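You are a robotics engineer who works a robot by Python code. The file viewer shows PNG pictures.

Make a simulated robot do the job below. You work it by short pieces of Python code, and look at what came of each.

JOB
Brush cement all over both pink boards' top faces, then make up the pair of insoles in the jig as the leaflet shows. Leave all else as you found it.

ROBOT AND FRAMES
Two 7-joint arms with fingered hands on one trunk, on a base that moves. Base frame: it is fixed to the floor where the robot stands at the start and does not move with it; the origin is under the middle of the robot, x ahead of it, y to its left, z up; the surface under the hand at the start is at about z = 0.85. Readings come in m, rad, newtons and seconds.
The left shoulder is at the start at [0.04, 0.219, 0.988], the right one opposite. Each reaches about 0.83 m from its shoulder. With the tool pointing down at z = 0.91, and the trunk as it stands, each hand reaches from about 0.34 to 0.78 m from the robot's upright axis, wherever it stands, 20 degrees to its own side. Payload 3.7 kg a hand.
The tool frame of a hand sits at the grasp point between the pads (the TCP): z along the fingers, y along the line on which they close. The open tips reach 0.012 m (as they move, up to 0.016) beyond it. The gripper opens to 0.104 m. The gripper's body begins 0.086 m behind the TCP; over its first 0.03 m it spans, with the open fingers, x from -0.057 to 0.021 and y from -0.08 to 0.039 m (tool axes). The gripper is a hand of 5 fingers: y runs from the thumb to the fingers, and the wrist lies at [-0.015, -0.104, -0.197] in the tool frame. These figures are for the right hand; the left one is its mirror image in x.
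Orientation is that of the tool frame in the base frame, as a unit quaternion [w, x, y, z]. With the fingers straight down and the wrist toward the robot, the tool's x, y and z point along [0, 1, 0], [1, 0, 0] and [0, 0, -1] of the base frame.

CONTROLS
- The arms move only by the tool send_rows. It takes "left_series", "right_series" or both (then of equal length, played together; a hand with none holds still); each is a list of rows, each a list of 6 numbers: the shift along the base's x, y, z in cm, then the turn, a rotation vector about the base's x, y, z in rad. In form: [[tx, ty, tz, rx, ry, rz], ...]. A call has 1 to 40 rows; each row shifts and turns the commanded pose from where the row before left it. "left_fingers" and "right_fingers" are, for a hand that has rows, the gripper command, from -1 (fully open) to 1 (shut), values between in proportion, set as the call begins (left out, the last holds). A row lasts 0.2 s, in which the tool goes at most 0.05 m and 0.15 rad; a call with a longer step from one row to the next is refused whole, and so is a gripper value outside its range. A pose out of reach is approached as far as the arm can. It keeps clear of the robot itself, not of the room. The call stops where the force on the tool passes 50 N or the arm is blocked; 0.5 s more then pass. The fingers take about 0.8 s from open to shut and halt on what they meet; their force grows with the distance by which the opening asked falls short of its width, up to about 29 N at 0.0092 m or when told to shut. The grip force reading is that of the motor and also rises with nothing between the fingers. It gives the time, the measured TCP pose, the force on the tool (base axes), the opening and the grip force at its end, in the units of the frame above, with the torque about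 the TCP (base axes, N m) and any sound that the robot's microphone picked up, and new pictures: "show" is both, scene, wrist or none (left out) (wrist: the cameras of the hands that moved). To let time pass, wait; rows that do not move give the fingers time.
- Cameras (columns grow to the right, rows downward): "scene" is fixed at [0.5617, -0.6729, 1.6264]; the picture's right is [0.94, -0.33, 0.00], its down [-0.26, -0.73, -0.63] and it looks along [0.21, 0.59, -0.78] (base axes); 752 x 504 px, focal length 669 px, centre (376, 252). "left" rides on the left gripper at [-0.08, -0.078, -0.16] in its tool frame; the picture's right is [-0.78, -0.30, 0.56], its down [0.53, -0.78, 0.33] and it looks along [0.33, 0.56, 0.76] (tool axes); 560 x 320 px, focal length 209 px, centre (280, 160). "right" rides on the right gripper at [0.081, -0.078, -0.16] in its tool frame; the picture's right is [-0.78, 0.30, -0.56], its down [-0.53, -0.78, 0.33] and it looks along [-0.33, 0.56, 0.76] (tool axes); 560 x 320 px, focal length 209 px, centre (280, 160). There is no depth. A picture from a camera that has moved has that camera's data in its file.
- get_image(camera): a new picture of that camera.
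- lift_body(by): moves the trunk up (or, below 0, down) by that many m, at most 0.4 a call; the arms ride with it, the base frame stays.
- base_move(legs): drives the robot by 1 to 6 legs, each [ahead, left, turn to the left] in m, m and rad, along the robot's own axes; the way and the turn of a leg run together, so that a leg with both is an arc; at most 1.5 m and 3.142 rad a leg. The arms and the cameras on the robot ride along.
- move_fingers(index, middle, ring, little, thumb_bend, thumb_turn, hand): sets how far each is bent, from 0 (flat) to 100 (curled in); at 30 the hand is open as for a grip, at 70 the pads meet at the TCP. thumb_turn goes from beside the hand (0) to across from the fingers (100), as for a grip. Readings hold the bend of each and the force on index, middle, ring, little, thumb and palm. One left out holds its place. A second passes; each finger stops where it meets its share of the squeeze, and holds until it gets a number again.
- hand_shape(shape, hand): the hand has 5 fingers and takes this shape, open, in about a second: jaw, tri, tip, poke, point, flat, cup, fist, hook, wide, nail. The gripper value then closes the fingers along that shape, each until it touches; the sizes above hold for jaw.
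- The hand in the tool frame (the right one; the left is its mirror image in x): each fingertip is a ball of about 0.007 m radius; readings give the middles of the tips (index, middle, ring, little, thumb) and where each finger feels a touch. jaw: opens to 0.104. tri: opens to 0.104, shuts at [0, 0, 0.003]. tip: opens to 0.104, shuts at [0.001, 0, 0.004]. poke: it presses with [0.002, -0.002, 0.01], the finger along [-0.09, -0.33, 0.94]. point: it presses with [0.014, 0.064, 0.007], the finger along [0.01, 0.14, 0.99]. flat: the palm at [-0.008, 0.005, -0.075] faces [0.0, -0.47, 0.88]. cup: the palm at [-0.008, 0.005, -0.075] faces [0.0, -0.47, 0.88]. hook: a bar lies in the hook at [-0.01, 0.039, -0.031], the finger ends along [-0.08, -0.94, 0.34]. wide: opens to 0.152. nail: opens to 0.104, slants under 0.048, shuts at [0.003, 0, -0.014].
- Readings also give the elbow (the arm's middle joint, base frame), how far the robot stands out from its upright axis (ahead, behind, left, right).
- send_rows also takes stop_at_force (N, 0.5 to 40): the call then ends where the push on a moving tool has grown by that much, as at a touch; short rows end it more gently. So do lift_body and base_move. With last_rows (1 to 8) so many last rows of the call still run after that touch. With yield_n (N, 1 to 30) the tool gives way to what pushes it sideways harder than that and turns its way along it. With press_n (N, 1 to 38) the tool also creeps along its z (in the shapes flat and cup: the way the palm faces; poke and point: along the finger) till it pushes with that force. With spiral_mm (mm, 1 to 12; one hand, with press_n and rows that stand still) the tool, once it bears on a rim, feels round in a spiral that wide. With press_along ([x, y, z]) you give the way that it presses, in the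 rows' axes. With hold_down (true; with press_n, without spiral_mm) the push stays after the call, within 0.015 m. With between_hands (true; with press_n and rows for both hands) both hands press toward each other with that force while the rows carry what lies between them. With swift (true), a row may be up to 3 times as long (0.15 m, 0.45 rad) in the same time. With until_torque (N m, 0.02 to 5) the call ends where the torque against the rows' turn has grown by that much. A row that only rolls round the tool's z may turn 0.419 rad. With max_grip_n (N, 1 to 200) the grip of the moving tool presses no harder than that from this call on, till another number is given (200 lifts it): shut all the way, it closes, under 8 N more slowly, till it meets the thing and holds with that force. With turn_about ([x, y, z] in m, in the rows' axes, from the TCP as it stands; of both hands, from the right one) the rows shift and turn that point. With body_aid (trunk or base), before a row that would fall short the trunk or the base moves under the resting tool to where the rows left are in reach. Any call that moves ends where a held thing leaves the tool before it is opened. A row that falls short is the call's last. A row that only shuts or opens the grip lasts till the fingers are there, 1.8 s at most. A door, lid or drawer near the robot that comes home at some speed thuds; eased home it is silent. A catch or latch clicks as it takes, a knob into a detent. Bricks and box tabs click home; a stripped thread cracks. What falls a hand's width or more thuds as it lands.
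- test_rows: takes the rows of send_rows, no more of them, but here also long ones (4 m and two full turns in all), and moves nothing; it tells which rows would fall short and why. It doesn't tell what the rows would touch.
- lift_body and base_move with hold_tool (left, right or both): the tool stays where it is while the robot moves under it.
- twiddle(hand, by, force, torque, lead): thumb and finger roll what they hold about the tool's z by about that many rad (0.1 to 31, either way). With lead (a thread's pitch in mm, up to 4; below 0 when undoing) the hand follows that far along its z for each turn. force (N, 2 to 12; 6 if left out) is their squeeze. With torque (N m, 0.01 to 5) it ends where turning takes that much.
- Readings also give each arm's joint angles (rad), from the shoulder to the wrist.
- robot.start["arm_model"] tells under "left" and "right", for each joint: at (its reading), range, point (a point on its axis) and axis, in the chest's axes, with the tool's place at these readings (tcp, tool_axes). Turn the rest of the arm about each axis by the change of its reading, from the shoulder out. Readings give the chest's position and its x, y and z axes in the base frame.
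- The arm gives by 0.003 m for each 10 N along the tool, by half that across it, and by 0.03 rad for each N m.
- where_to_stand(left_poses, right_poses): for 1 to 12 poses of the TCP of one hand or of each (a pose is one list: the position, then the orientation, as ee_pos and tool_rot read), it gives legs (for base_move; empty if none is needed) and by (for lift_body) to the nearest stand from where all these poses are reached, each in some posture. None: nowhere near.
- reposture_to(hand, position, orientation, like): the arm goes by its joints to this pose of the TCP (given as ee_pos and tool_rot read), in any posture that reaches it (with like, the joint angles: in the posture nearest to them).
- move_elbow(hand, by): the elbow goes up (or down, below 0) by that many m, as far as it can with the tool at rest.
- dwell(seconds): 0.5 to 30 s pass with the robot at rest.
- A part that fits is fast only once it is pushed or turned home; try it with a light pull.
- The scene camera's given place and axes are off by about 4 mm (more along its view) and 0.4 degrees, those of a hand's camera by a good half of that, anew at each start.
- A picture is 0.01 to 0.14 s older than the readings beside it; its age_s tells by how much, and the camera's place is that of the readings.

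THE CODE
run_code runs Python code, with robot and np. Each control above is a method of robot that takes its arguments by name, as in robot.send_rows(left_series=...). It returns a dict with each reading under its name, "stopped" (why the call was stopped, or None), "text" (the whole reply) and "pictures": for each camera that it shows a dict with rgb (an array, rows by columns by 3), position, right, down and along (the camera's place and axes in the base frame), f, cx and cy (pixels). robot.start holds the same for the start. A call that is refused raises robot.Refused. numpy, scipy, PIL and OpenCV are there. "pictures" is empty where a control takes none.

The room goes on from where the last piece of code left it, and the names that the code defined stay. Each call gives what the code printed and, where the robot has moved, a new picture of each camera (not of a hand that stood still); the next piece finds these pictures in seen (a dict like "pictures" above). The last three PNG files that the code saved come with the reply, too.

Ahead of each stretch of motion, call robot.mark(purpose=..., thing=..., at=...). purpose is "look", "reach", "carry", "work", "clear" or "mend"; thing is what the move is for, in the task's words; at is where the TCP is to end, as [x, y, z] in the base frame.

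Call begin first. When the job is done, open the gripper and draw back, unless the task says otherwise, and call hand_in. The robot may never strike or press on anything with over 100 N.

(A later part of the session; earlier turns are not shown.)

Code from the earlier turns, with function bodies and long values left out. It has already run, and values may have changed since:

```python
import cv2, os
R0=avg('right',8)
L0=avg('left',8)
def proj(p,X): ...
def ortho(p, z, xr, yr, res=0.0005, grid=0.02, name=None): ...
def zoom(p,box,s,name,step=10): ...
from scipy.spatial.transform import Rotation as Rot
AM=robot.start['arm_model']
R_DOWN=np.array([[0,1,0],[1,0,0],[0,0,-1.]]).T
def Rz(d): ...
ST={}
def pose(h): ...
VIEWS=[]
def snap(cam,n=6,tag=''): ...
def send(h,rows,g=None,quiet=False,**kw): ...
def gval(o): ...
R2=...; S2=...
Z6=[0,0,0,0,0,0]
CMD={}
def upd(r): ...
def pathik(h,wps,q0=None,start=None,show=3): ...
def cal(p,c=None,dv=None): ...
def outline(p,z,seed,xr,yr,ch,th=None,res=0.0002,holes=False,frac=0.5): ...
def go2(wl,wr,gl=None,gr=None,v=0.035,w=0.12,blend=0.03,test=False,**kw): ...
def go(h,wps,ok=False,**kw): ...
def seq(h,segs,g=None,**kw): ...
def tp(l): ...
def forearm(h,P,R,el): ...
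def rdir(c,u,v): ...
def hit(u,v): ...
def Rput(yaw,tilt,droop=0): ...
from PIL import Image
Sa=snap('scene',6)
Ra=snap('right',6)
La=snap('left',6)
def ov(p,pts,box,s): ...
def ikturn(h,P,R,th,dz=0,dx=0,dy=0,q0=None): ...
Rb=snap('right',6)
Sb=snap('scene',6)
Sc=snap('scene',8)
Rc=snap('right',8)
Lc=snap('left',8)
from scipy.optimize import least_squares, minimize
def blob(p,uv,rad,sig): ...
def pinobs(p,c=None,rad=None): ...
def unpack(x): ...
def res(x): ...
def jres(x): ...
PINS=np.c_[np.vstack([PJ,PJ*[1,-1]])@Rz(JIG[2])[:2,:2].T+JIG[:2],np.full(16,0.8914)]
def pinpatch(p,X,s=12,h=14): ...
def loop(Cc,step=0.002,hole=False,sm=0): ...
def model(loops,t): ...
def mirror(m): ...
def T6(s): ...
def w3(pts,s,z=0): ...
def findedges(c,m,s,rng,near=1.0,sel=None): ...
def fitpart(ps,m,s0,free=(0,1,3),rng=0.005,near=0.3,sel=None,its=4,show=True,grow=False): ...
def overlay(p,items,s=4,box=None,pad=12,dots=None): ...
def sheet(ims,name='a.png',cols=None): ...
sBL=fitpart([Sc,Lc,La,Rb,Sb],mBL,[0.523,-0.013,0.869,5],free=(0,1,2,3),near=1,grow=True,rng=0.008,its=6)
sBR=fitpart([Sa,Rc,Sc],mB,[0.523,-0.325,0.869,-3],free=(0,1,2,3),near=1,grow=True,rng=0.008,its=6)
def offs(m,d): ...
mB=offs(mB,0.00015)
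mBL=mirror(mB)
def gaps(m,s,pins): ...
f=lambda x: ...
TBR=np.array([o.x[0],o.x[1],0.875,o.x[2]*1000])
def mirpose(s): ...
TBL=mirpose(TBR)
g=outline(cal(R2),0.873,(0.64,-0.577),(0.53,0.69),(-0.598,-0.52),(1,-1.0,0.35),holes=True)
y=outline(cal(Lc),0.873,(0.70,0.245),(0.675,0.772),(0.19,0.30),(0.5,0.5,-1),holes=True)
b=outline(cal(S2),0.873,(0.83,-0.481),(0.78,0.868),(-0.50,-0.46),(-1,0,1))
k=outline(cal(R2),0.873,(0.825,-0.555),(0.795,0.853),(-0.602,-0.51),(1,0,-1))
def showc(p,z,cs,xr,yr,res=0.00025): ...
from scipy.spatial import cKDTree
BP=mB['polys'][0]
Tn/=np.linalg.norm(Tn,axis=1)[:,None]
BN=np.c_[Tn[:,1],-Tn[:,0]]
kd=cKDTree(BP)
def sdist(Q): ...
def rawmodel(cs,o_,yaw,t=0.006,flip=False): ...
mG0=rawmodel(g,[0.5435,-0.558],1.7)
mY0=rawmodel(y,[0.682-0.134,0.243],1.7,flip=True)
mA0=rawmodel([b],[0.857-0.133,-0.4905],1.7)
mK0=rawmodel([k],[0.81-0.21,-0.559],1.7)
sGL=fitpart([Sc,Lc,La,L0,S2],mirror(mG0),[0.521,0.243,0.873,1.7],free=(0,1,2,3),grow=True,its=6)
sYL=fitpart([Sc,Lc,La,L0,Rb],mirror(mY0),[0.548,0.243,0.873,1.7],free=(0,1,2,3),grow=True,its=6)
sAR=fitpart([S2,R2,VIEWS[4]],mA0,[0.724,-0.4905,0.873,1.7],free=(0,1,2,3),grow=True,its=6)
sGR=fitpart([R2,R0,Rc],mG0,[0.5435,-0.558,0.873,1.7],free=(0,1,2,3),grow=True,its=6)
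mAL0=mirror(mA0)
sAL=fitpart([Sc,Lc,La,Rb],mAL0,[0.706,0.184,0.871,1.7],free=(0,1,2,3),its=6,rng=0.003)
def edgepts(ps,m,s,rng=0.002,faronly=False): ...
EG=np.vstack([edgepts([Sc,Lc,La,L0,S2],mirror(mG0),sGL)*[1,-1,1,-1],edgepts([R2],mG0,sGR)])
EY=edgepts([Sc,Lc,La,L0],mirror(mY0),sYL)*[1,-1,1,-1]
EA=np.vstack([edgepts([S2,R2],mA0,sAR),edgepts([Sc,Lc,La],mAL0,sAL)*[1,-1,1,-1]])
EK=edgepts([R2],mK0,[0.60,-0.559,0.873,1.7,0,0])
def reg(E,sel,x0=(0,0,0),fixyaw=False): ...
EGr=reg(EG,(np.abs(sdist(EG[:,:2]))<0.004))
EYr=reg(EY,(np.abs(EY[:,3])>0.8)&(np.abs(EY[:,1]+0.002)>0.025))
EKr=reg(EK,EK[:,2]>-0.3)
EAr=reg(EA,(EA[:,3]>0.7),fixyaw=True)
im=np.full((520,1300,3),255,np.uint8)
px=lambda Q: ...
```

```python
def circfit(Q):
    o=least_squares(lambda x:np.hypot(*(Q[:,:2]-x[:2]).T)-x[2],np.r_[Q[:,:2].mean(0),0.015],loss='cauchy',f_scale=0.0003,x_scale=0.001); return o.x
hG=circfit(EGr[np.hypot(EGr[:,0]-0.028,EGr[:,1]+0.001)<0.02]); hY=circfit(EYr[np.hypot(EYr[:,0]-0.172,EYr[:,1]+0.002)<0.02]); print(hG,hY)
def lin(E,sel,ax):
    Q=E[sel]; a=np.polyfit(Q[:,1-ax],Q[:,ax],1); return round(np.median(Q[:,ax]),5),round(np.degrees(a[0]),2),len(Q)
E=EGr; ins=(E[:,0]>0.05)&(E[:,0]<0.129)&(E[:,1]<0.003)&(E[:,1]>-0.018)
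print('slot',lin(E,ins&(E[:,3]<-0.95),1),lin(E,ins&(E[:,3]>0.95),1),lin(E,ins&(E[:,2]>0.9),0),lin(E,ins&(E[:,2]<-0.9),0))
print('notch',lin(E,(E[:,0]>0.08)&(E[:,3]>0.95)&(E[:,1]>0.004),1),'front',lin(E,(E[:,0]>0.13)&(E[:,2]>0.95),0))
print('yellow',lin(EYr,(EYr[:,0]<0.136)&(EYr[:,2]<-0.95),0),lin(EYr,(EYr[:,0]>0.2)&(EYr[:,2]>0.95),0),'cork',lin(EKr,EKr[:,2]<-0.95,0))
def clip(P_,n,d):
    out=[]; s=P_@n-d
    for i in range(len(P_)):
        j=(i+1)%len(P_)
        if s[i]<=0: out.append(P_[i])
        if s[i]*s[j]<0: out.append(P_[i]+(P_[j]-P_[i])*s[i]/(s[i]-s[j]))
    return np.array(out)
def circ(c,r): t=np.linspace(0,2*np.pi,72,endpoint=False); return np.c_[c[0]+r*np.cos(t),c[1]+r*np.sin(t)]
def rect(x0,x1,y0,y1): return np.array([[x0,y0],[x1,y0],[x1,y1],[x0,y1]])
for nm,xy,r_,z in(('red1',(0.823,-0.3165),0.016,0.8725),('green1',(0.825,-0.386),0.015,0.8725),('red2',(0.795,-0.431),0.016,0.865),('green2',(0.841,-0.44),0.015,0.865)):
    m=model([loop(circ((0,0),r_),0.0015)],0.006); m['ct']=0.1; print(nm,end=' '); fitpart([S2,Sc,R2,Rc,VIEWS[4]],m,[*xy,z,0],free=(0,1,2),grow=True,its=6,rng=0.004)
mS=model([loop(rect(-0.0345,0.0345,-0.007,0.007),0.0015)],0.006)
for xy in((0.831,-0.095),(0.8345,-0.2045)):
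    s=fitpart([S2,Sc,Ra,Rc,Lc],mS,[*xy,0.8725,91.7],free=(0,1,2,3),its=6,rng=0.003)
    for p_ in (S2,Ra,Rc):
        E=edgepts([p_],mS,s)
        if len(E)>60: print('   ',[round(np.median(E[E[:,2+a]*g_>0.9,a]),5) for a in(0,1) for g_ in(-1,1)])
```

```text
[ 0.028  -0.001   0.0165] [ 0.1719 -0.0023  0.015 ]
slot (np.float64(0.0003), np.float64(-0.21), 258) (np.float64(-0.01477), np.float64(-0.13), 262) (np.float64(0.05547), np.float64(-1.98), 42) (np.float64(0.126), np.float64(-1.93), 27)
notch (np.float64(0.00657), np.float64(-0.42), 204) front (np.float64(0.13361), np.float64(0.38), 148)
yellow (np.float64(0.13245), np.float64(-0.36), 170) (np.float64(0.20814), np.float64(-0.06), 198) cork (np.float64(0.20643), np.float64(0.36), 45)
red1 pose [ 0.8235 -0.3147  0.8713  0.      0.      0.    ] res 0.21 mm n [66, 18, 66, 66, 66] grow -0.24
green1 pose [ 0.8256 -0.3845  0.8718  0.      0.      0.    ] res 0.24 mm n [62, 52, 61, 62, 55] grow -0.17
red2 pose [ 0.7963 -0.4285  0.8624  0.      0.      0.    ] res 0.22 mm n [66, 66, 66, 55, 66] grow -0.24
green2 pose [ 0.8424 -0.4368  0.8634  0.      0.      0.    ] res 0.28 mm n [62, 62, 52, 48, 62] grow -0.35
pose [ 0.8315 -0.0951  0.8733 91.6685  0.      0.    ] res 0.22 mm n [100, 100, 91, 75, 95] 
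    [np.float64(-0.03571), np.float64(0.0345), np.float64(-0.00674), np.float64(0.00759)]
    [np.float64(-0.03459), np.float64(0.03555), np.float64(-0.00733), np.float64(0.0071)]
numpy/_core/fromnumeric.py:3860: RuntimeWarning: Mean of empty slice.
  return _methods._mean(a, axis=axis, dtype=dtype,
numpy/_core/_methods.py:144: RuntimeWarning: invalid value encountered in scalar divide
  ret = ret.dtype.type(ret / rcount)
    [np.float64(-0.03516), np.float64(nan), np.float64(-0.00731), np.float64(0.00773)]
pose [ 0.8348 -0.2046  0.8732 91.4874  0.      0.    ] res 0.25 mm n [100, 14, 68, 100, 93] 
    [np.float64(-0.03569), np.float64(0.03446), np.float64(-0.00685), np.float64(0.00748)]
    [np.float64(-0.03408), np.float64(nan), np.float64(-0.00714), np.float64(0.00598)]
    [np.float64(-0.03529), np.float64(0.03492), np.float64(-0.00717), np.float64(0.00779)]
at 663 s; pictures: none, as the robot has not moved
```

```python
BI=BP-0.0003*BN
ex=np.array([1.,0]); 
G_=clip(BI,ex,0.1333)
# cut the notch
i_keep=[]; Gp=[]
inn=(G_[:,1]>0.0066)&(G_[:,0]>0.061)
idx=np.where(~inn)[0]; st_=idx[np.where(np.diff(np.r_[idx,idx[0]+len(G_)])>1)[0][0]]; Gs=np.roll(G_,-(st_+1),0)[~np.roll(inn,-(st_+1))]
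Gp=np.vstack([Gs,[[0.1333,0.0066],[0.0772,0.0066]]]) if Gs[-1,1]<0 else np.vstack([Gs,[[0.0772,0.0066],[0.1333,0.0066]]])
HG=np.array([0.028,-0.001]); HY=np.array([0.1719,-0.0023]); SL=np.array([0.0908,-0.00725])
mG=model([loop(Gp,0.0015),loop(rect(0.0555,0.1261,-0.0148,0.0003),0.0015,True),loop(circ(HG,0.0165),0.0015,True)],0.005)
mY=model([loop(clip(clip(BI,ex,0.208),-ex,-0.1326),0.0015),loop(circ(HY,0.0151),0.0015,True)],0.005)
mK=model([loop(clip(BI,-ex,-0.2068),0.0015)],0.005)
nA=-np.array([0.0179,0.0162]); nA/=np.linalg.norm(nA)
mA=model([loop(clip(clip(clip(BI,ex,0.1328),np.array([0,-1.]),-0.0074),nA,nA@np.array([0.0778,0.0074])),0.0015)],0.005); mA['col']=[48,78,150]; mA['ct']=0.08
mS=model([loop(rect(-0.035,0.035,-0.0072,0.0072),0.0015)],0.005)
mRd=model([loop(circ((0,0),0.0158),0.0015)],0.005); mGr=model([loop(circ((0,0),0.0148),0.0015)],0.005); mRd['ct']=mGr['ct']=0.1
_mirror=mirror
def mirror(m):
    q=dict(m); q.update(p=m['p']*[1,-1],n=m['n']*[1,-1],polys=[p*[1,-1] for p in m['polys']]); return q
mGL,mYL,mKL,mAL=[mirror(m) for m in (mG,mY,mK,mA)]
def enh(im,lo=40,hi=150): return np.clip((im.astype(float)-lo)/(hi-lo)*255,0,255).astype(np.uint8)
ims=[enh(ortho(cal(p_),0.867,(0.50,0.79),(-0.06,0.08),0.0004,grid=0.02)) for p_ in (S2,L0,Lc,Rb)]
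ims+=[enh(ortho(cal(p_),0.867,(0.50,0.79),(-0.40,-0.26),0.0004,grid=0.02)) for p_ in (S2,R0,VIEWS[273],VIEWS[264])]
sheet(ims,cols=4)
print(ST['right_fingertips'],ST['right_opening'])
```

```text
[[0.0093, 0.0211, 0.004], [-0.009, 0.0209, 0.0033], [-0.0252, -0.0061, -0.056], [-0.036, -0.0083, -0.0618], [0.0003, -0.0221, 0.0026]] 0.028
at 663 s; pictures: a.png
```

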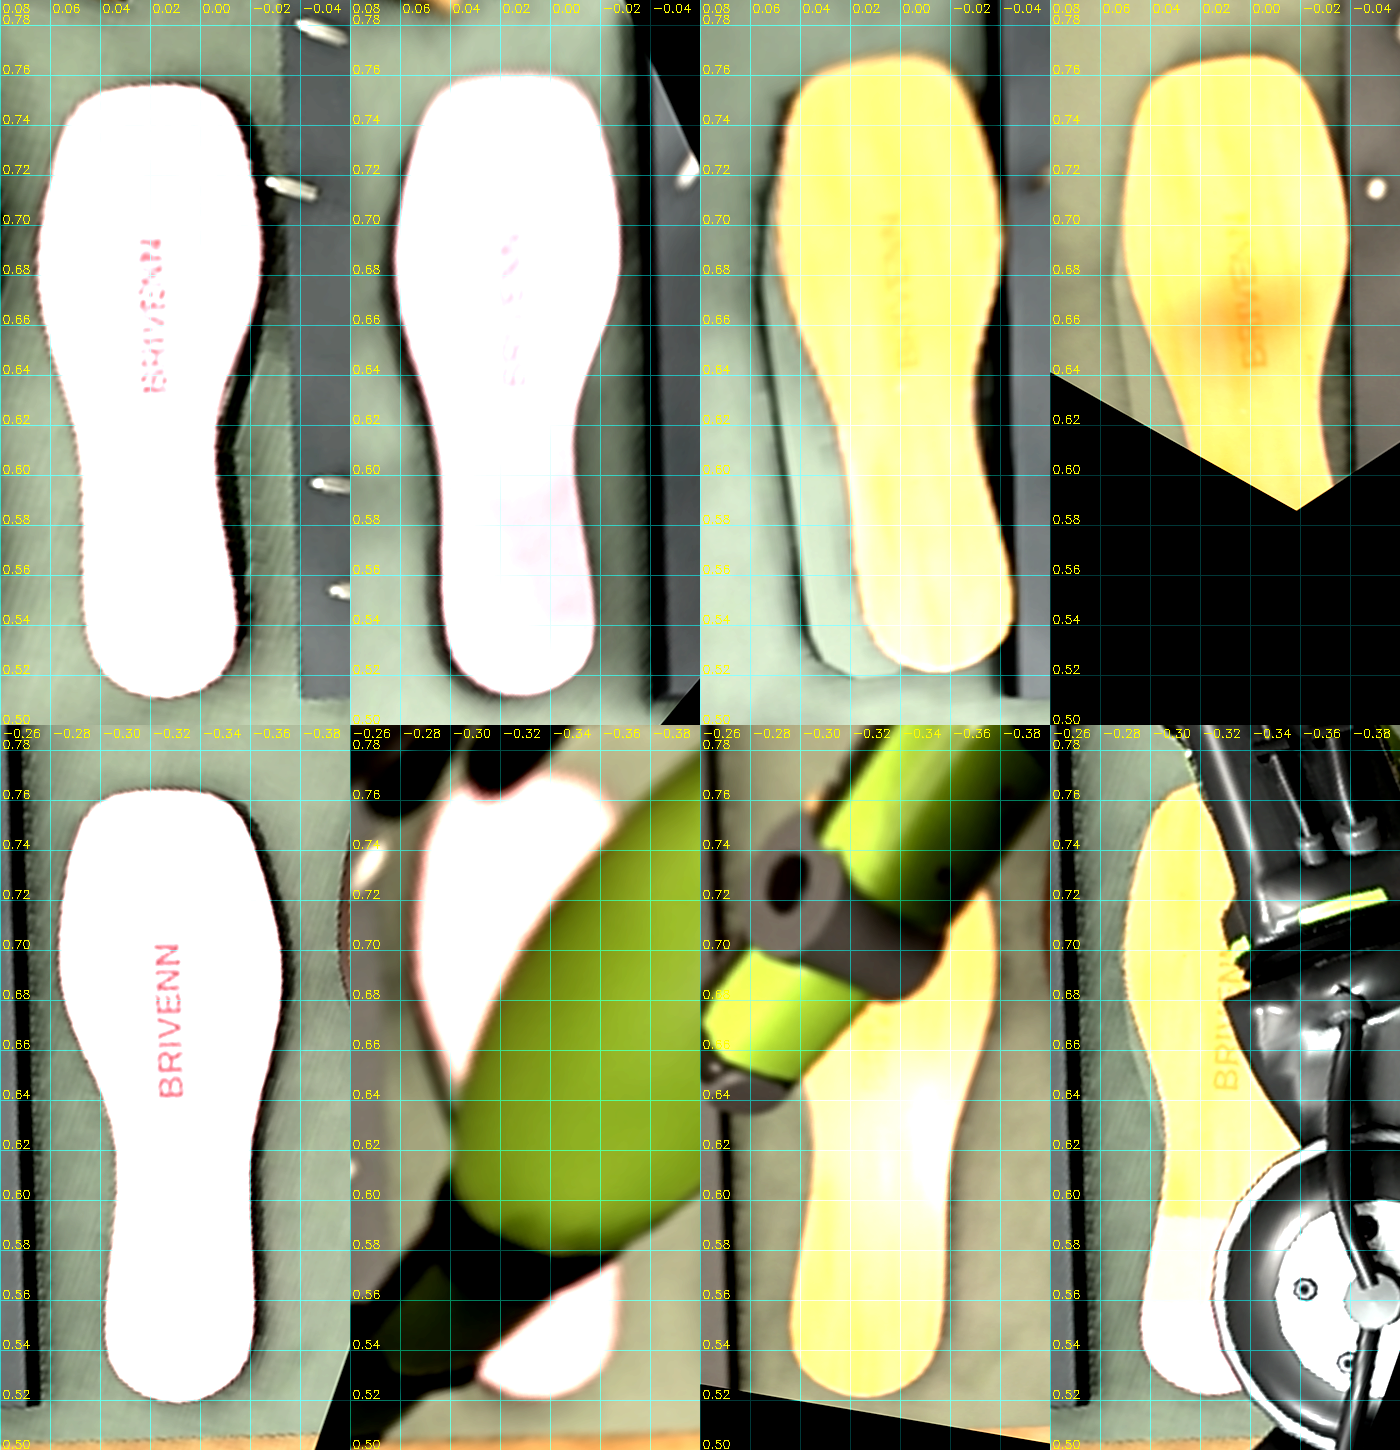

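```python
def RY(y): return Rz(y)@R_DOWN
def P2(s,xy,z): 
    q=np.array(s[:2])+Rz(s[3])[:2,:2]@np.array(xy); return np.array([q[0],q[1],z])
sBR=fitpart([Sa,Rc,Sc],mB,sBR,free=(0,1,3),near=1); sBL=fitpart([Sc,Lc,La,Rb,Sb],mBL,sBL,free=(0,1,3),near=1)
gR=P2(sBR,(0.095,-0.005),0.93); print(gR,P2(TBR,(0.095,-0.005),0.9),P2(TBL,(0.095,0.005),0.9))
wl=[((0.617,0.024,0.95),RY(-88))]; wr=[(gR,RY(90+sBR[3]))]
go2(wl,wr,test=True)
print('L'); q,_,w=pathik('left',wl+[((0.617,0.024,0.875),RY(-88)),((0.617,0.024,0.92),None),((0.638,-0.097,0.92),None),((0.638,-0.097,0.88),None)],show=4); print(w)
print('R'); q,_,w=pathik('right',wr+[(gR-[0,0,0.055],None),(gR,None),((0.641,-0.214,0.92),RY(91.7)),((0.641,-0.214,0.88),None)],show=4); print(w)
print(AM['left']['range'],AM['right']['range'])
```

```text
pose [ 0.5215 -0.3239  0.8702 -2.6703  0.      0.    ] res 0.20 mm n [239, 182, 50] 
pose [ 0.5223 -0.0187  0.87    7.1867  0.      0.    ] res 0.34 mm n [219, 287, 285, 186, 217] 
[ 0.6161 -0.3333  0.93  ] [ 0.6416 -0.214   0.9   ] [ 0.6381 -0.0967  0.9   ]
every row is in reach
left fingertips at the last pose, as now bent (base frame): [[0.611, -0.007, 0.966], [0.629, -0.01, 0.961], [0.647, -0.004, 0.966], [0.666, 0.007, 0.98], [0.571, -0.025, 0.992]]
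right fingertips at the last pose, as now bent (base frame): [[0.608, -0.311, 0.926], [0.626, -0.312, 0.926], [0.641, -0.341, 0.986], [0.652, -0.342, 0.992], [0.615, -0.354, 0.927]]
L
0 [0.652  0.1589 1.0486] e0.000 mg0.52 [ 1.64  1.24 -1.08  1.79  1.88 -1.48 -0.23] [0.38 0.37 1.09]
4 [0.6284 0.0678 0.982 ] e0.000 mg0.60 [ 1.51  1.13 -1.14  1.92  1.99 -1.36 -0.5 ] [0.41 0.35 1.08]
8 [0.617  0.024  0.8927] e0.000 mg0.55 [ 1.33  1.05 -1.23  1.96  1.91 -1.23 -0.69] [0.43 0.34 1.04]
12 [ 0.6367 -0.0895  0.9178] e0.000 mg0.64 [ 1.44  0.71 -1.28  1.87  1.79 -1.2  -0.41] [0.51 0.27 1.05]
14 [ 0.638 -0.097  0.88 ] e0.000 mg0.64 [ 1.37  0.69 -1.32  1.87  1.72 -1.14 -0.43] [0.51 0.26 1.03]
(np.float64(2.7990827958788487e-16), np.float64(0.5223097223907582))
R
0 [ 0.7311 -0.3696  1.0168] e0.000 mg0.45 [ 1.77  0.92 -1.36  1.9   1.24 -1.56  1.03] [ 0.47 -0.61  1.12]
4 [ 0.6972 -0.3589  0.9912] e0.000 mg0.51 [ 1.72  1.07 -1.37  2.    1.43 -1.3   0.58] [ 0.43 -0.63  1.11]
8 [ 0.6633 -0.3482  0.9656] e0.000 mg0.50 [ 1.62  1.15 -1.34  2.01  1.7  -1.17  0.03] [ 0.41 -0.65  1.09]
12 [ 0.6299 -0.3376  0.9398] e0.000 mg0.54 [ 1.52  1.14 -1.3   1.97  1.95 -1.21 -0.51] [ 0.42 -0.64  1.07]
16 [ 0.6184 -0.3225  0.9264] e0.000 mg0.55 [ 1.47  1.08 -1.29  1.96  1.99 -1.25 -0.67] [ 0.43 -0.64  1.07]
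20 [ 0.641  -0.214   0.8938] e0.000 mg0.66 [ 1.44  0.75 -1.35  1.85  1.84 -1.16 -0.55] [ 0.51 -0.57  1.05]
21 [ 0.641 -0.214  0.88 ] e0.000 mg0.66 [ 1.41  0.75 -1.36  1.86  1.81 -1.14 -0.56] [ 0.51 -0.57  1.04]
(np.float64(3.7343677152761716e-16), np.float64(0.4473951822749269))
[[-1.15192, 2.96706], [-0.40143, 2.56563], [-2.56563, 2.56563], [0.03491, 2.51327], [-2.86234, 2.86234], [-2.00713, 2.00713], [-3.00197, 3.00197]] [[-1.15192, 2.96706], [-0.40143, 2.56563], [-2.56563, 2.56563], [0.03491, 2.51327], [-2.86234, 2.86234], [-2.00713, 2.00713], [-3.00197, 3.00197]]
at 663 s; pictures: scene
```

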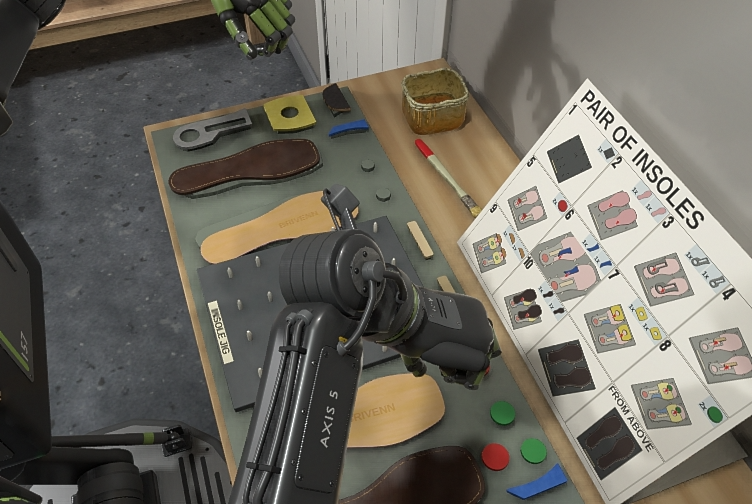

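```python
robot.mark(purpose='reach',thing='pink boards',at=[0.616,-0.333,0.872])
r=upd(robot.hand_shape(shape='tri',hand='left'))
wl=[((0.617,0.024,0.93),RY(-88))]; wr=[((0.625,-0.336,0.95),RY(80)),(np.r_[gR[:2],0.90],RY(90+sBR[3]))]
r=go2(wl,wr,gr=gval(0.072))
print(ST['left_fingertips'],ST['right_fingertips'])
```

```text
t668.9 stop: None
left P[0.6161 0.0226 0.9287] F[-0.2  0.1  0.1] open 0.0960 grip 0.0 ff[0.1, 0.1, 0.0, 0.0, 0.0, 0.0] q[ 1.37  1.03 -1.14  1.96  1.94 -1.32 -0.63]
right P[ 0.6164 -0.332   0.9002] F[0.4 0.4 0.4] open 0.0721 grip 0.1 ff[0.0, 0.0, 0.0, 0.0, 0.0, 0.1] q[ 1.35  1.12 -1.23  1.97  1.95 -1.24 -0.71]
[[-0.0082, 0.0545, 0.0034], [0.0083, 0.059, 0.0036], [0.025, -0.0075, -0.0544], [0.0366, -0.0078, -0.0615], [0.0006, -0.0592, 0.0011]] [[0.0082, 0.0425, 0.0034], [-0.0092, 0.0428, 0.0042], [-0.0252, -0.0061, -0.056], [-0.036, -0.0083, -0.0618], [-0.0008, -0.0443, 0.0029]]
at 669 s; pictures: scene, right, left
```

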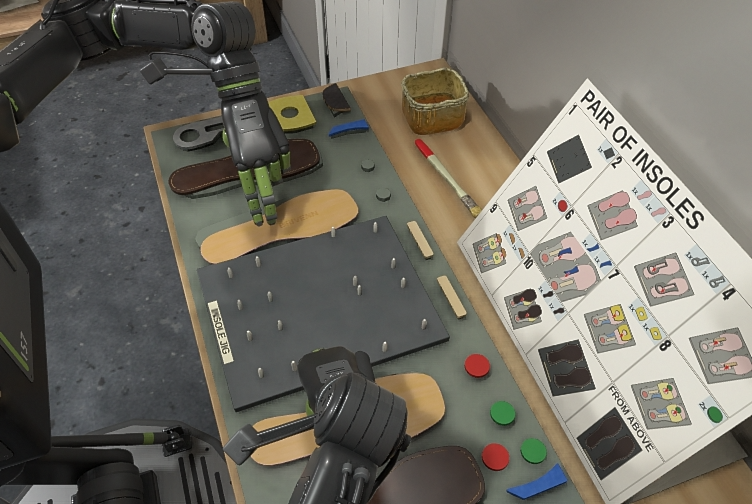

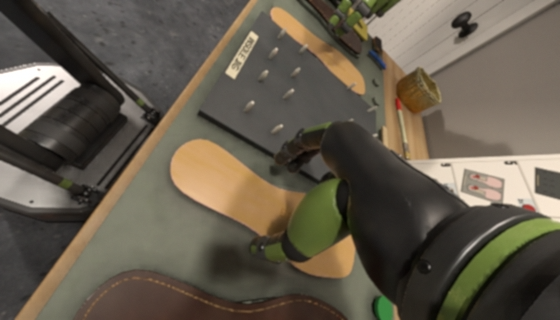

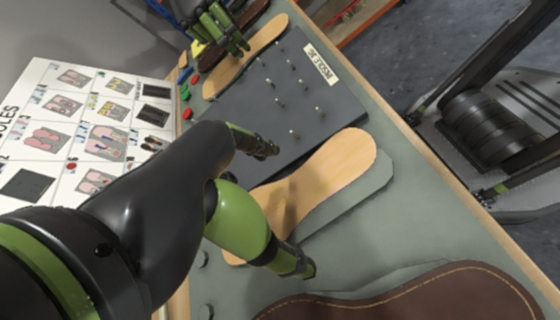

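```python
def edgeres(c,uv,m,s,ok):
    P_,R_=T6(s); dd=c['along']+np.outer((uv[:,0]-c['cx'])/c['f'],c['right'])+np.outer((uv[:,1]-c['cy'])/c['f'],c['down'])
    o_=(c['position']-P_)@R_; dd=dd@R_; Y=o_[:2]-dd[:,:2]*(o_[2]/dd[:,2])[:,None]
    return ((Y-m['p'][ok])*m['n'][ok]).sum(1)
def regview(p,parts=(),pins=True,show=True,rng=0.003,sp=0.001,sr=0.003,use=None):
    dv=np.zeros(6)
    for it in range(3):
        c=cal(p,dv=dv); ob=pinobs(p,c,rad=4 if it==0 else 2) if pins else {}; 
        if use is not None: ob={k:v for k,v in ob.items() if k in use}
        ii=list(ob); E=[]
        for m,s in parts:
            X,N,w,ok,d=findedges(c,m,s,rng if it==0 else 0.002,0.5); E.append((m,s,proj(c,X[ok]),ok,w[ok]))
        def f(x):
            c=cal(p,dv=x); r=[x/np.r_[[sp]*3,[sr]*3]]
            if ii: r.append(((proj(c,PINS[ii])-np.array([ob[i] for i in ii]))/0.35).ravel())
            for m,s,uv,ok,w in E: r.append(w*edgeres(c,uv,m,s,ok)/0.0012)
            return np.concatenate(r)
        o=least_squares(f,dv,loss='soft_l1',f_scale=1.0,x_scale=0.001); dv=o.x
    p['dv']=dv
    if show: print(p['cam'],'dv mm',np.round(dv[:3]*1000,2),'deg',np.round(np.degrees(dv[3:]),2),'pins',ii,'px %.2f'%(np.median(np.abs(o.fun[6:6+2*len(ii)]))*0.35 if ii else 0),'edges',[int(e[3].sum()) for e in E])
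    return dv
def truepose(p):
    dv=p.get('dv'); dv=np.zeros(6) if dv is None else dv
    return p['tcp']+dv[:3],Rot.from_rotvec(dv[3:]).as_matrix()@p['R']
def hsnap(h,n=6):
    p=snap(h,n); p['tips']=np.array(ST[h+'_fingertips']); return p
def tipsw(p): P_,R_=truepose(p); return P_+p['tips']@R_.T
def inpart(X,s): P_,R_=T6(s); return (np.atleast_2d(X)-P_)@R_
def drawtips(im,p,box,s,r=0.007):
    c=cal(p)
    for X in tipsw(p):
        u=proj(c,X); rad=r*c['f']/((X-c['position'])@c['along']); cv2.circle(im,tuple(np.round((u-box[:2])*s).astype(int)),int(rad*s),(255,0,0),1,cv2.LINE_AA)
    return im
Rd_=hsnap('right'); Ld_=hsnap('left'); Sd=snap('scene',6)
regview(Rd_); s1=fitpart([Rd_],mB,sBR,near=1); regview(Rd_,[(mB,sBR)])
regview(Ld_); s1=fitpart([Ld_],mBL,sBL,near=1); regview(Ld_,[(mBL,sBL)])
print(inpart(tipsw(Rd_)[[0,1,4]],sBR)); print(tipsw(Ld_)[[0,1,4]])
bx=(160,90,380,300); a=drawtips(overlay(Rd_,[(mB,sBR)],3.2,bx),Rd_,bx,3.2); bx=(190,90,410,300); b=drawtips(overlay(Ld_,[(mBL,sBL)],3.2,bx),Ld_,bx,3.2); sheet([a,b])
```

```text
right dv mm [-0.36  0.35  0.5 ] deg [ 0.11 -0.19  0.01] pins [0, 2, 4, 5, 6, 7, 10, 11, 14, 15] px 0.21 edges []
pose [ 0.5214 -0.3248  0.8702 -2.6387  0.      0.    ] res 0.15 mm n [214] 
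right dv mm [-0.3   1.31  0.03] deg [ 0.07 -0.24 -0.05] pins [0, 2, 4, 5, 6, 7, 10, 11, 14, 15] px 0.26 edges [217]
left dv mm [-0.53 -0.38 -0.58] deg [0.21 0.03 0.02] pins [2, 3, 6, 7, 8, 9, 10, 11, 14, 15] px 0.09 edges []
pose [ 0.5222 -0.0184  0.87    7.3868  0.      0.    ] res 0.26 mm n [199] 
left dv mm [-0.32 -1.12 -1.15] deg [ 0.19 -0.06 -0.03] pins [2, 3, 6, 7, 8, 9, 10, 11, 14, 15] px 0.09 edges [201]
[[ 0.0869  0.0402  0.0268]
 [ 0.1043  0.0404  0.0259]
 [ 0.0954 -0.0467  0.0271]]
[[ 0.6093 -0.0332  0.9239]
 [ 0.6259 -0.0372  0.9238]
 [ 0.6145  0.0807  0.9266]]
at 683 s; pictures: a.png
```

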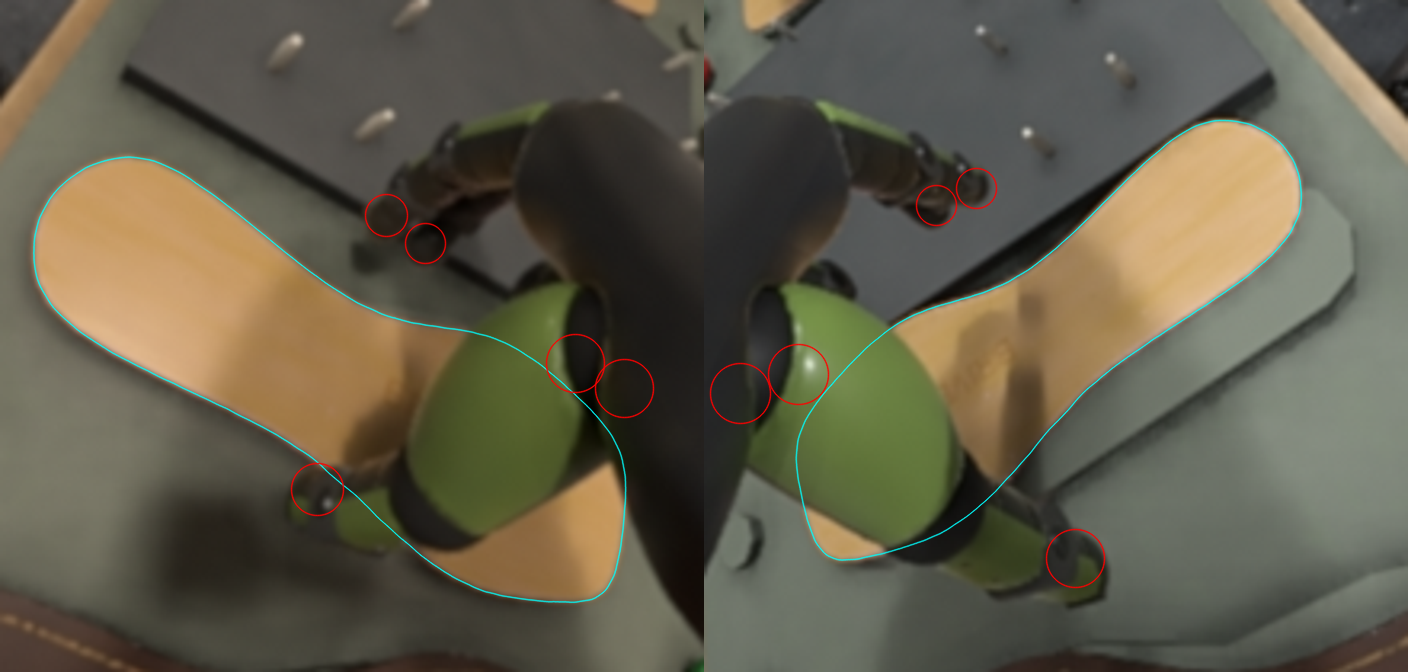

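```python
robot.mark(purpose='reach',thing='right pink board',at=[0.616,-0.3375,0.8727])
Pc,Rc_=CMD['right']
tg=Pc+np.array([-0.0003,-0.0043,-0.0273])
r=go('right',[(np.r_[tg[:2],0.885],Rc_),(tg,Rc_)],v=0.008,blend=0.004)
r=send('right',[Z6]*5,1.0,max_grip_n=7.5)
print(ST['right_fingertips'],r.get('right_touch'))
```

```text
t684.9 stop: None right P[ 0.6169 -0.3369  0.8742] F[ 0.2  0.2 -0.1] open 0.0721 grip 0.2 ff[0.0, 0.0, 0.0, 0.0, 0.0, 0.1] q[ 1.29  1.13 -1.24  1.97  1.92 -1.2  -0.75]
t688.2 stop: None right P[ 0.6166 -0.3364  0.875 ] F[-0.4  0.8  2.2] open 0.0502 grip 7.0 ff[4.2, 3.1, 0.1, 0.0, 5.6, 0.0] q[ 1.29  1.13 -1.24  1.97  1.92 -1.2  -0.75]
[[0.0086, 0.0371, 0.0039], [-0.0089, 0.0373, 0.0041], [-0.0247, -0.006, -0.0649], [-0.0361, -0.0053, -0.0703], [0.0001, -0.0271, 0.0032]] [[0.009, 0.0314, 0.0048], [-0.0106, 0.0332, 0.0056], None, None, [0.0003, -0.0216, 0.0048]]
at 689 s; pictures: scene, right
```

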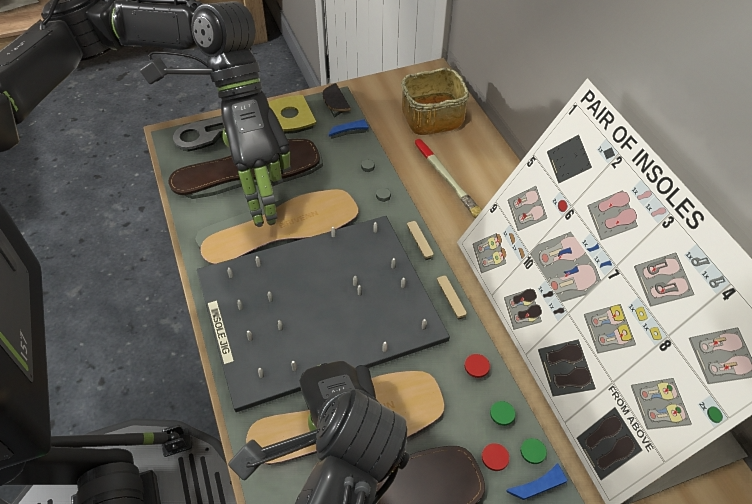

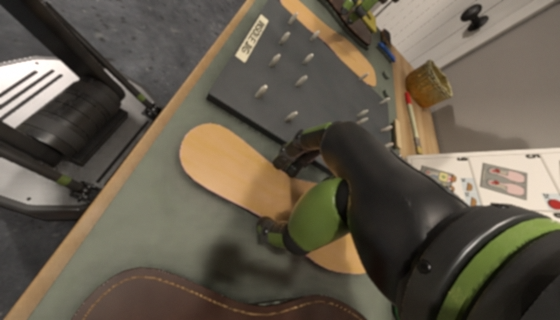

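```python
R1g=hsnap('right',2)
robot.mark(purpose='carry',thing='right pink board into the jig',at=[0.6416,-0.214,0.885])
CMD['right']=(np.array(CMD['right'][0]),CMD['right'][1])
Pc,Rc_=CMD['right']
r=seq('right',[([(Pc+[0,0,0.008],Rc_)],dict(v=0.004,ease=False)),([(Pc+[0,0,0.035],Rc_)],dict(v=0.012))])
print(ST['right_fingertips'],r.get('right_touch'))
R1h=hsnap('right',2)
```

```text
t693.5 stop: None right P[ 0.6151 -0.3374  0.9086] F[0.1 0.3 0.1] open 0.0429 grip 8.0 ff[3.4, 2.7, 0.0, 0.1, 6.4, 0.0] q[ 1.35  1.13 -1.2   1.97  1.96 -1.27 -0.7 ]
[[0.0088, 0.0321, 0.0042], [-0.0085, 0.033, 0.0035], [-0.025, -0.0044, -0.0656], [-0.0366, -0.0063, -0.07], [-0.0008, -0.0241, 0.0031]] [[0.0094, 0.0268, 0.0051], [-0.009, 0.0282, 0.0043], None, None, [-0.0053, -0.0249, 0.0111]]
at 695 s; pictures: scene, right
```

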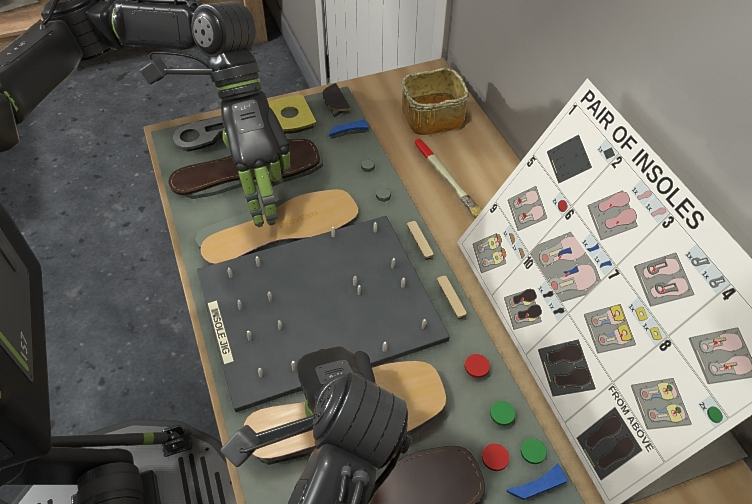

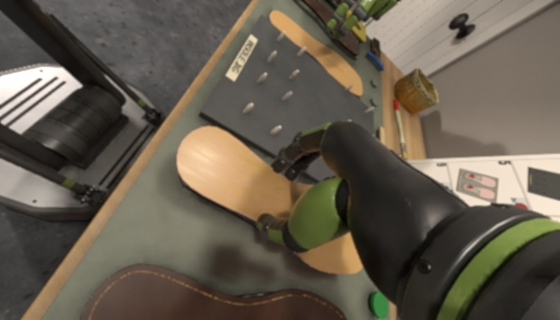

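```python
Se=dict(seen['scene']); Se['cam']='scene'
regview(R1g); regview(R1h)
s_g=fitpart([R1g],mB,sBR,near=1); print(inpart(tipsw(R1g)[[0,1,4]],s_g))
s_h=s_g.copy(); s_h[2]+=0.03
best=None
for roll in (0,10):
    s_h[5]=roll; s2=fitpart([R1h,Se],mB,s_h,free=(0,1,2,3,4,5),near=0.5,its=8,rng=0.008)
print(inpart(tipsw(R1h)[[0,1,4]],s2))
bx=(160,110,380,290); a=drawtips(overlay(R1h,[(mB,s2)],3.2,bx),R1h,bx,3.2); sheet([a,overlay(Se,[(mB,s2)],700)])
zoom(R1h,(235,140,325,260),9,'b.png')
```

```text
right dv mm [ 0.83  0.38 -0.  ] deg [-0.01 -0.1   0.11] pins [0, 4, 5, 6, 7, 10, 11, 12, 13, 14, 15] px 0.08 edges []
right dv mm [-0.54 -0.42 -1.08] deg [-0.1  -0.    0.02] pins [0, 2, 4, 5, 6, 7, 10, 11, 14, 15] px 0.13 edges []
pose [ 0.5217 -0.3228  0.8702 -2.1348  0.      0.    ] res 0.16 mm n [180] 
[[ 0.0879  0.0275  0.001 ]
 [ 0.1054  0.0275  0.0007]
 [ 0.0958 -0.0368  0.0016]]
pose [ 0.5216 -0.3336  0.9106  0.6787  3.9063  3.7177] res 0.35 mm n [175, 111] 
pose [ 0.5216 -0.3335  0.9105  0.6692  3.8903  3.8279] res 0.37 mm n [175, 111] 
[[ 0.0864  0.0271 -0.0031]
 [ 0.1036  0.027  -0.0014]
 [ 0.0924 -0.0294  0.0022]]
at 695 s; pictures: a.png, b.png
```

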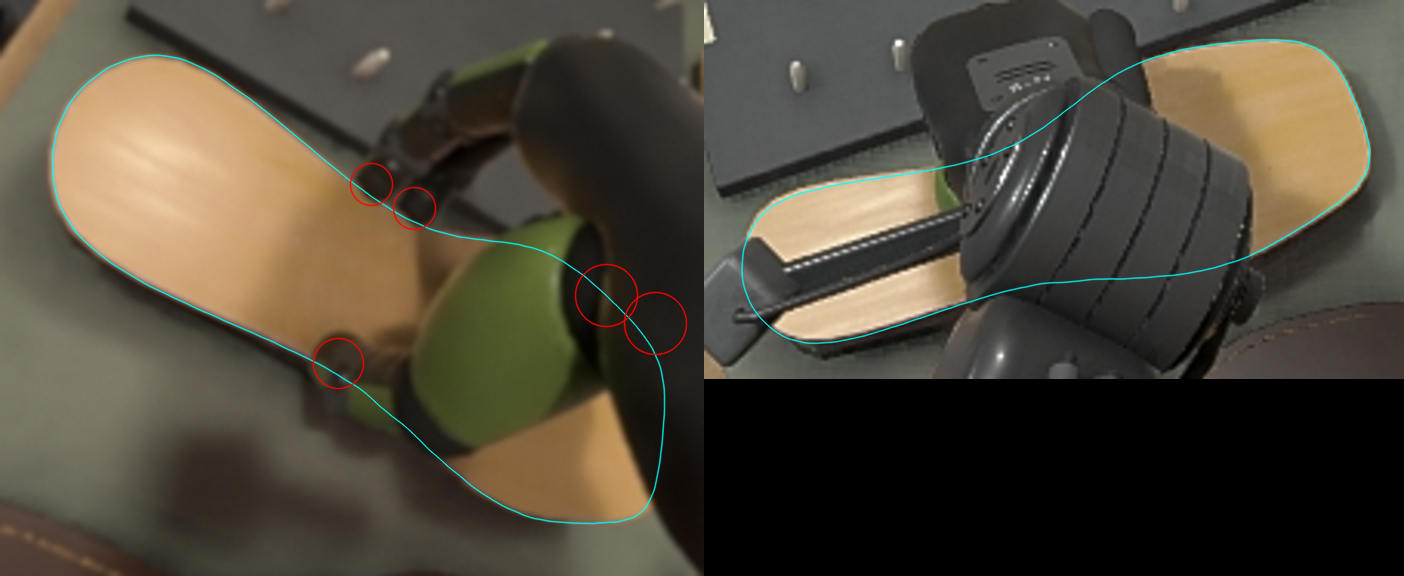

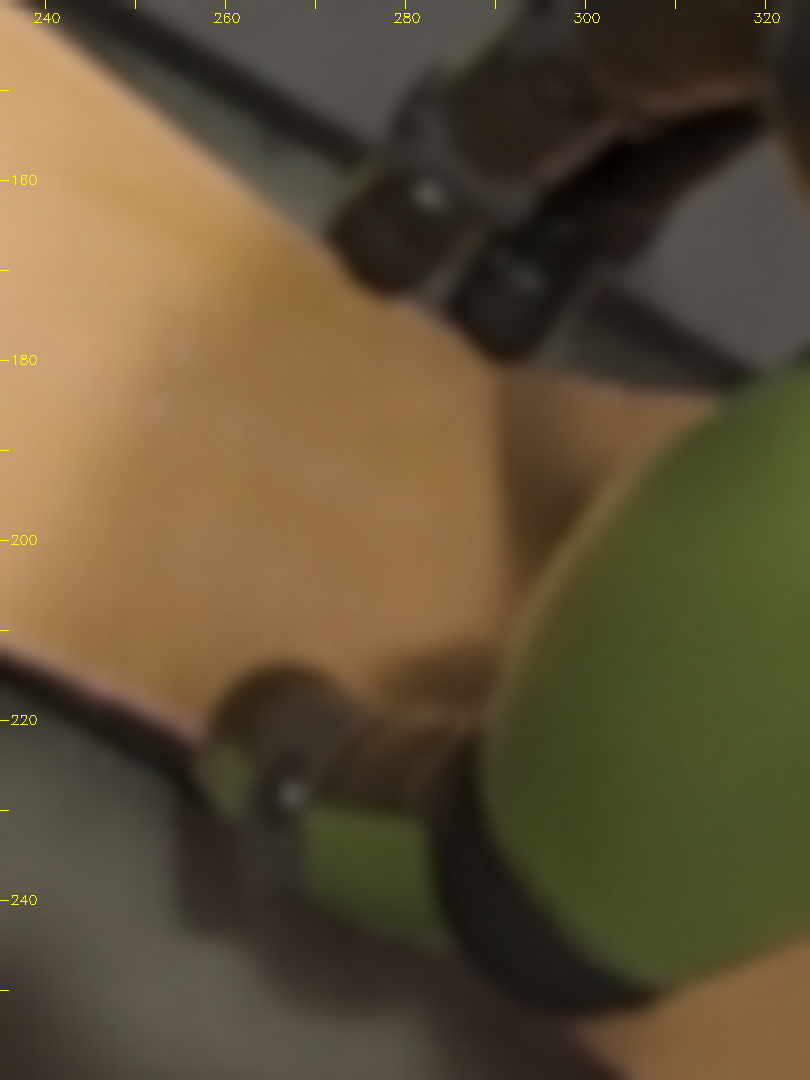

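```python
R1i=hsnap('right',1); L1i=hsnap('left',2)
regview(R1i); regview(L1i,[(mBL,sBL)])
s3=fitpart([R1i,Se,L1i],mB,s2,free=(0,1,2,3,4,5),near=0.5,its=8,rng=0.006)
s4=fitpart([R1h,Se,L1i],mB,s3,free=(0,1,2,3,4,5),near=0.5,its=4,rng=0.003)
print(inpart(tipsw(R1i)[[0,1,4]],s3))
print(np.abs(R1i['rgb']-R1h['rgb'])[120:220,170:260].mean())
bx=(160,110,380,290); a=drawtips(overlay(R1i,[(mB,s3)],3.2,bx),R1i,bx,3.2); sheet([a,overlay(Se,[(mB,s3)],700),overlay(L1i,[(mB,s3)],700)],cols=2)
```

```text
right dv mm [-0.52 -0.08 -1.46] deg [-0.11  0.03  0.03] pins [0, 2, 4, 5, 6, 7, 10, 11, 14, 15] px 0.17 edges []
left dv mm [-0.38 -1.14 -1.19] deg [ 0.16 -0.11 -0.03] pins [2, 3, 6, 7, 8, 9, 10, 11, 14, 15] px 0.10 edges [201]
pose [ 0.5212 -0.3294  0.9056 -0.7682  2.4462  5.5022] res 0.34 mm n [182, 110, 169] 
pose [ 0.5211 -0.3301  0.9051 -0.4071  2.2889  5.1032] res 0.51 mm n [175, 108, 180] 
[[ 0.0859  0.0256 -0.0015]
 [ 0.1032  0.026  -0.0002]
 [ 0.0934 -0.0305  0.0054]]
17.56972222222222
at 699 s; pictures: a.png
```

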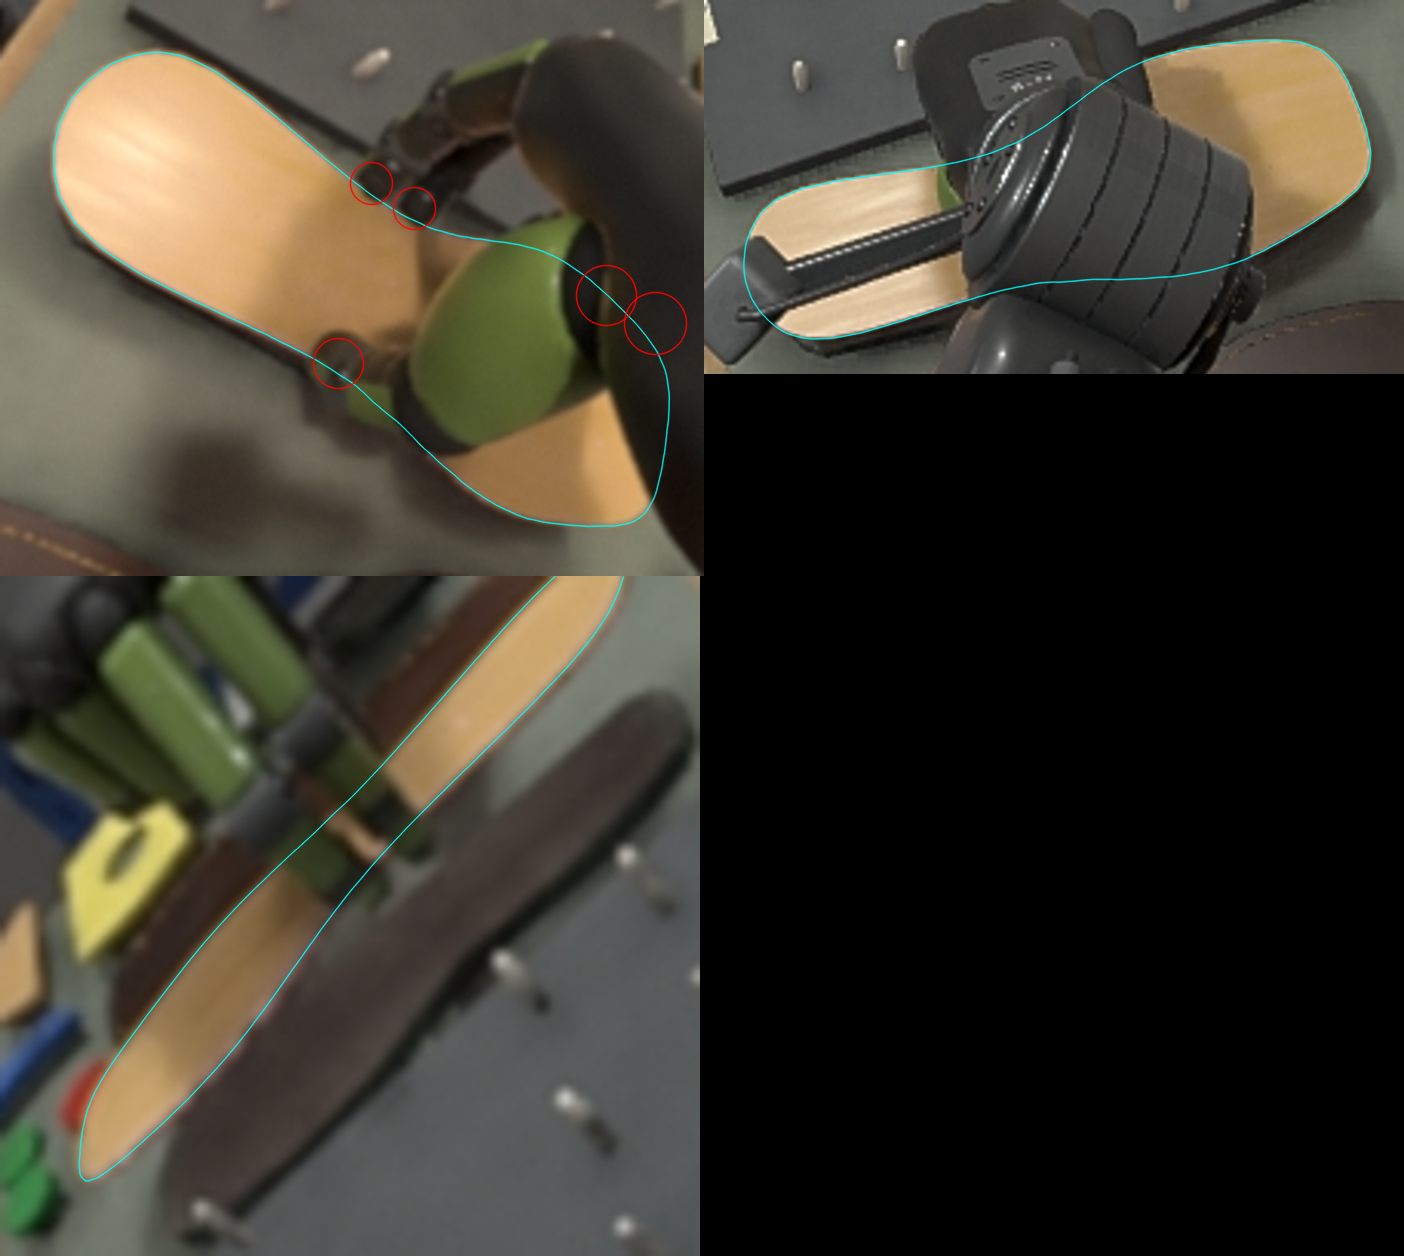

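```python
def s6(s): return np.r_[s,np.zeros(6-len(s))]
def retarget(h,s_now,s_t,cmd=None):
    Pn,Rn=T6(s6(s_now)); Pt,Rt=T6(s6(s_t)); Pc,Rc=cmd or CMD.get(h) or pose(h); dR=Rt@Rn.T
    return Pt+dR@(Pc-Pn),dR@Rc
def withz(s,z): s=s6(s).copy(); s[2]=z; return s
Pt,Rt=retarget('right',s3,withz(TBR,0.903))
print(Pt,Rot.from_matrix(Rt@R_DOWN.T).as_euler('ZYX',degrees=True))
robot.mark(purpose='carry',thing='right pink board into the jig',at=[float(x) for x in Pt])
Pc,Rc_=CMD['right']
r=go('right',[(Pc+[0.005,0.025,0.004],Rt),(Pt+[0,-0.01,0.003],Rt),(Pt,Rt)],v=0.02,blend=0.01)
print(ST['right_fingertips'],r.get('right_touch'))
R1j=hsnap('right',1); L1j=hsnap('left',1); Sj=snap('scene',1)
regview(R1j); regview(L1j,[(mBL,sBL)])
s5=fitpart([R1j,Sj,L1j],mB,withz(TBR,0.903),free=(0,1,2,3,4,5),near=0.5,its=8,rng=0.006); print(TBR)
bx=(160,110,380,290); a=drawtips(overlay(R1j,[(mB,s5)],3.2,bx),R1j,bx,3.2); sheet([a,overlay(Sj,[(mB,s5)],700),overlay(L1j,[(mB,s5)],700)],cols=2)
```

```text
[ 0.6413 -0.2153  0.9098] [89.8244  5.418  -2.6279]
t701.4 stop: None right P[ 0.6412 -0.2144  0.9101] F[-1.  -0.1 -0.5] open 0.0420 grip 7.8 ff[3.5, 2.6, 0.1, 0.0, 7.0, 0.0] q[ 1.48  0.72 -1.32  1.89  1.75 -1.25 -0.42]
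[[0.0088, 0.0321, 0.0042], [-0.0097, 0.0335, 0.0051], [-0.025, -0.0044, -0.0656], [-0.0366, -0.0063, -0.07], [-0.0008, -0.0241, 0.0031]] [[0.0092, 0.0267, 0.0053], [-0.0096, 0.0292, 0.0052], None, None, [-0.0051, -0.0245, 0.0114]]
right dv mm [ 0.11  0.78 -0.7 ] deg [-0.08  0.04  0.08] pins [2, 3, 6, 7, 8, 9, 10, 11] px 0.10 edges []
left dv mm [-0.09 -0.92 -0.21] deg [ 0.01 -0.02 -0.07] pins [2, 3, 6, 7, 14, 15] px 0.06 edges [199]
pose [ 0.5466 -0.2104  0.9072  1.4986  2.202   0.2446] res 0.40 mm n [177, 185, 150] 
[ 0.5465 -0.2119  0.875   1.7332]
at 704 s; pictures: scene, right, a.png
```

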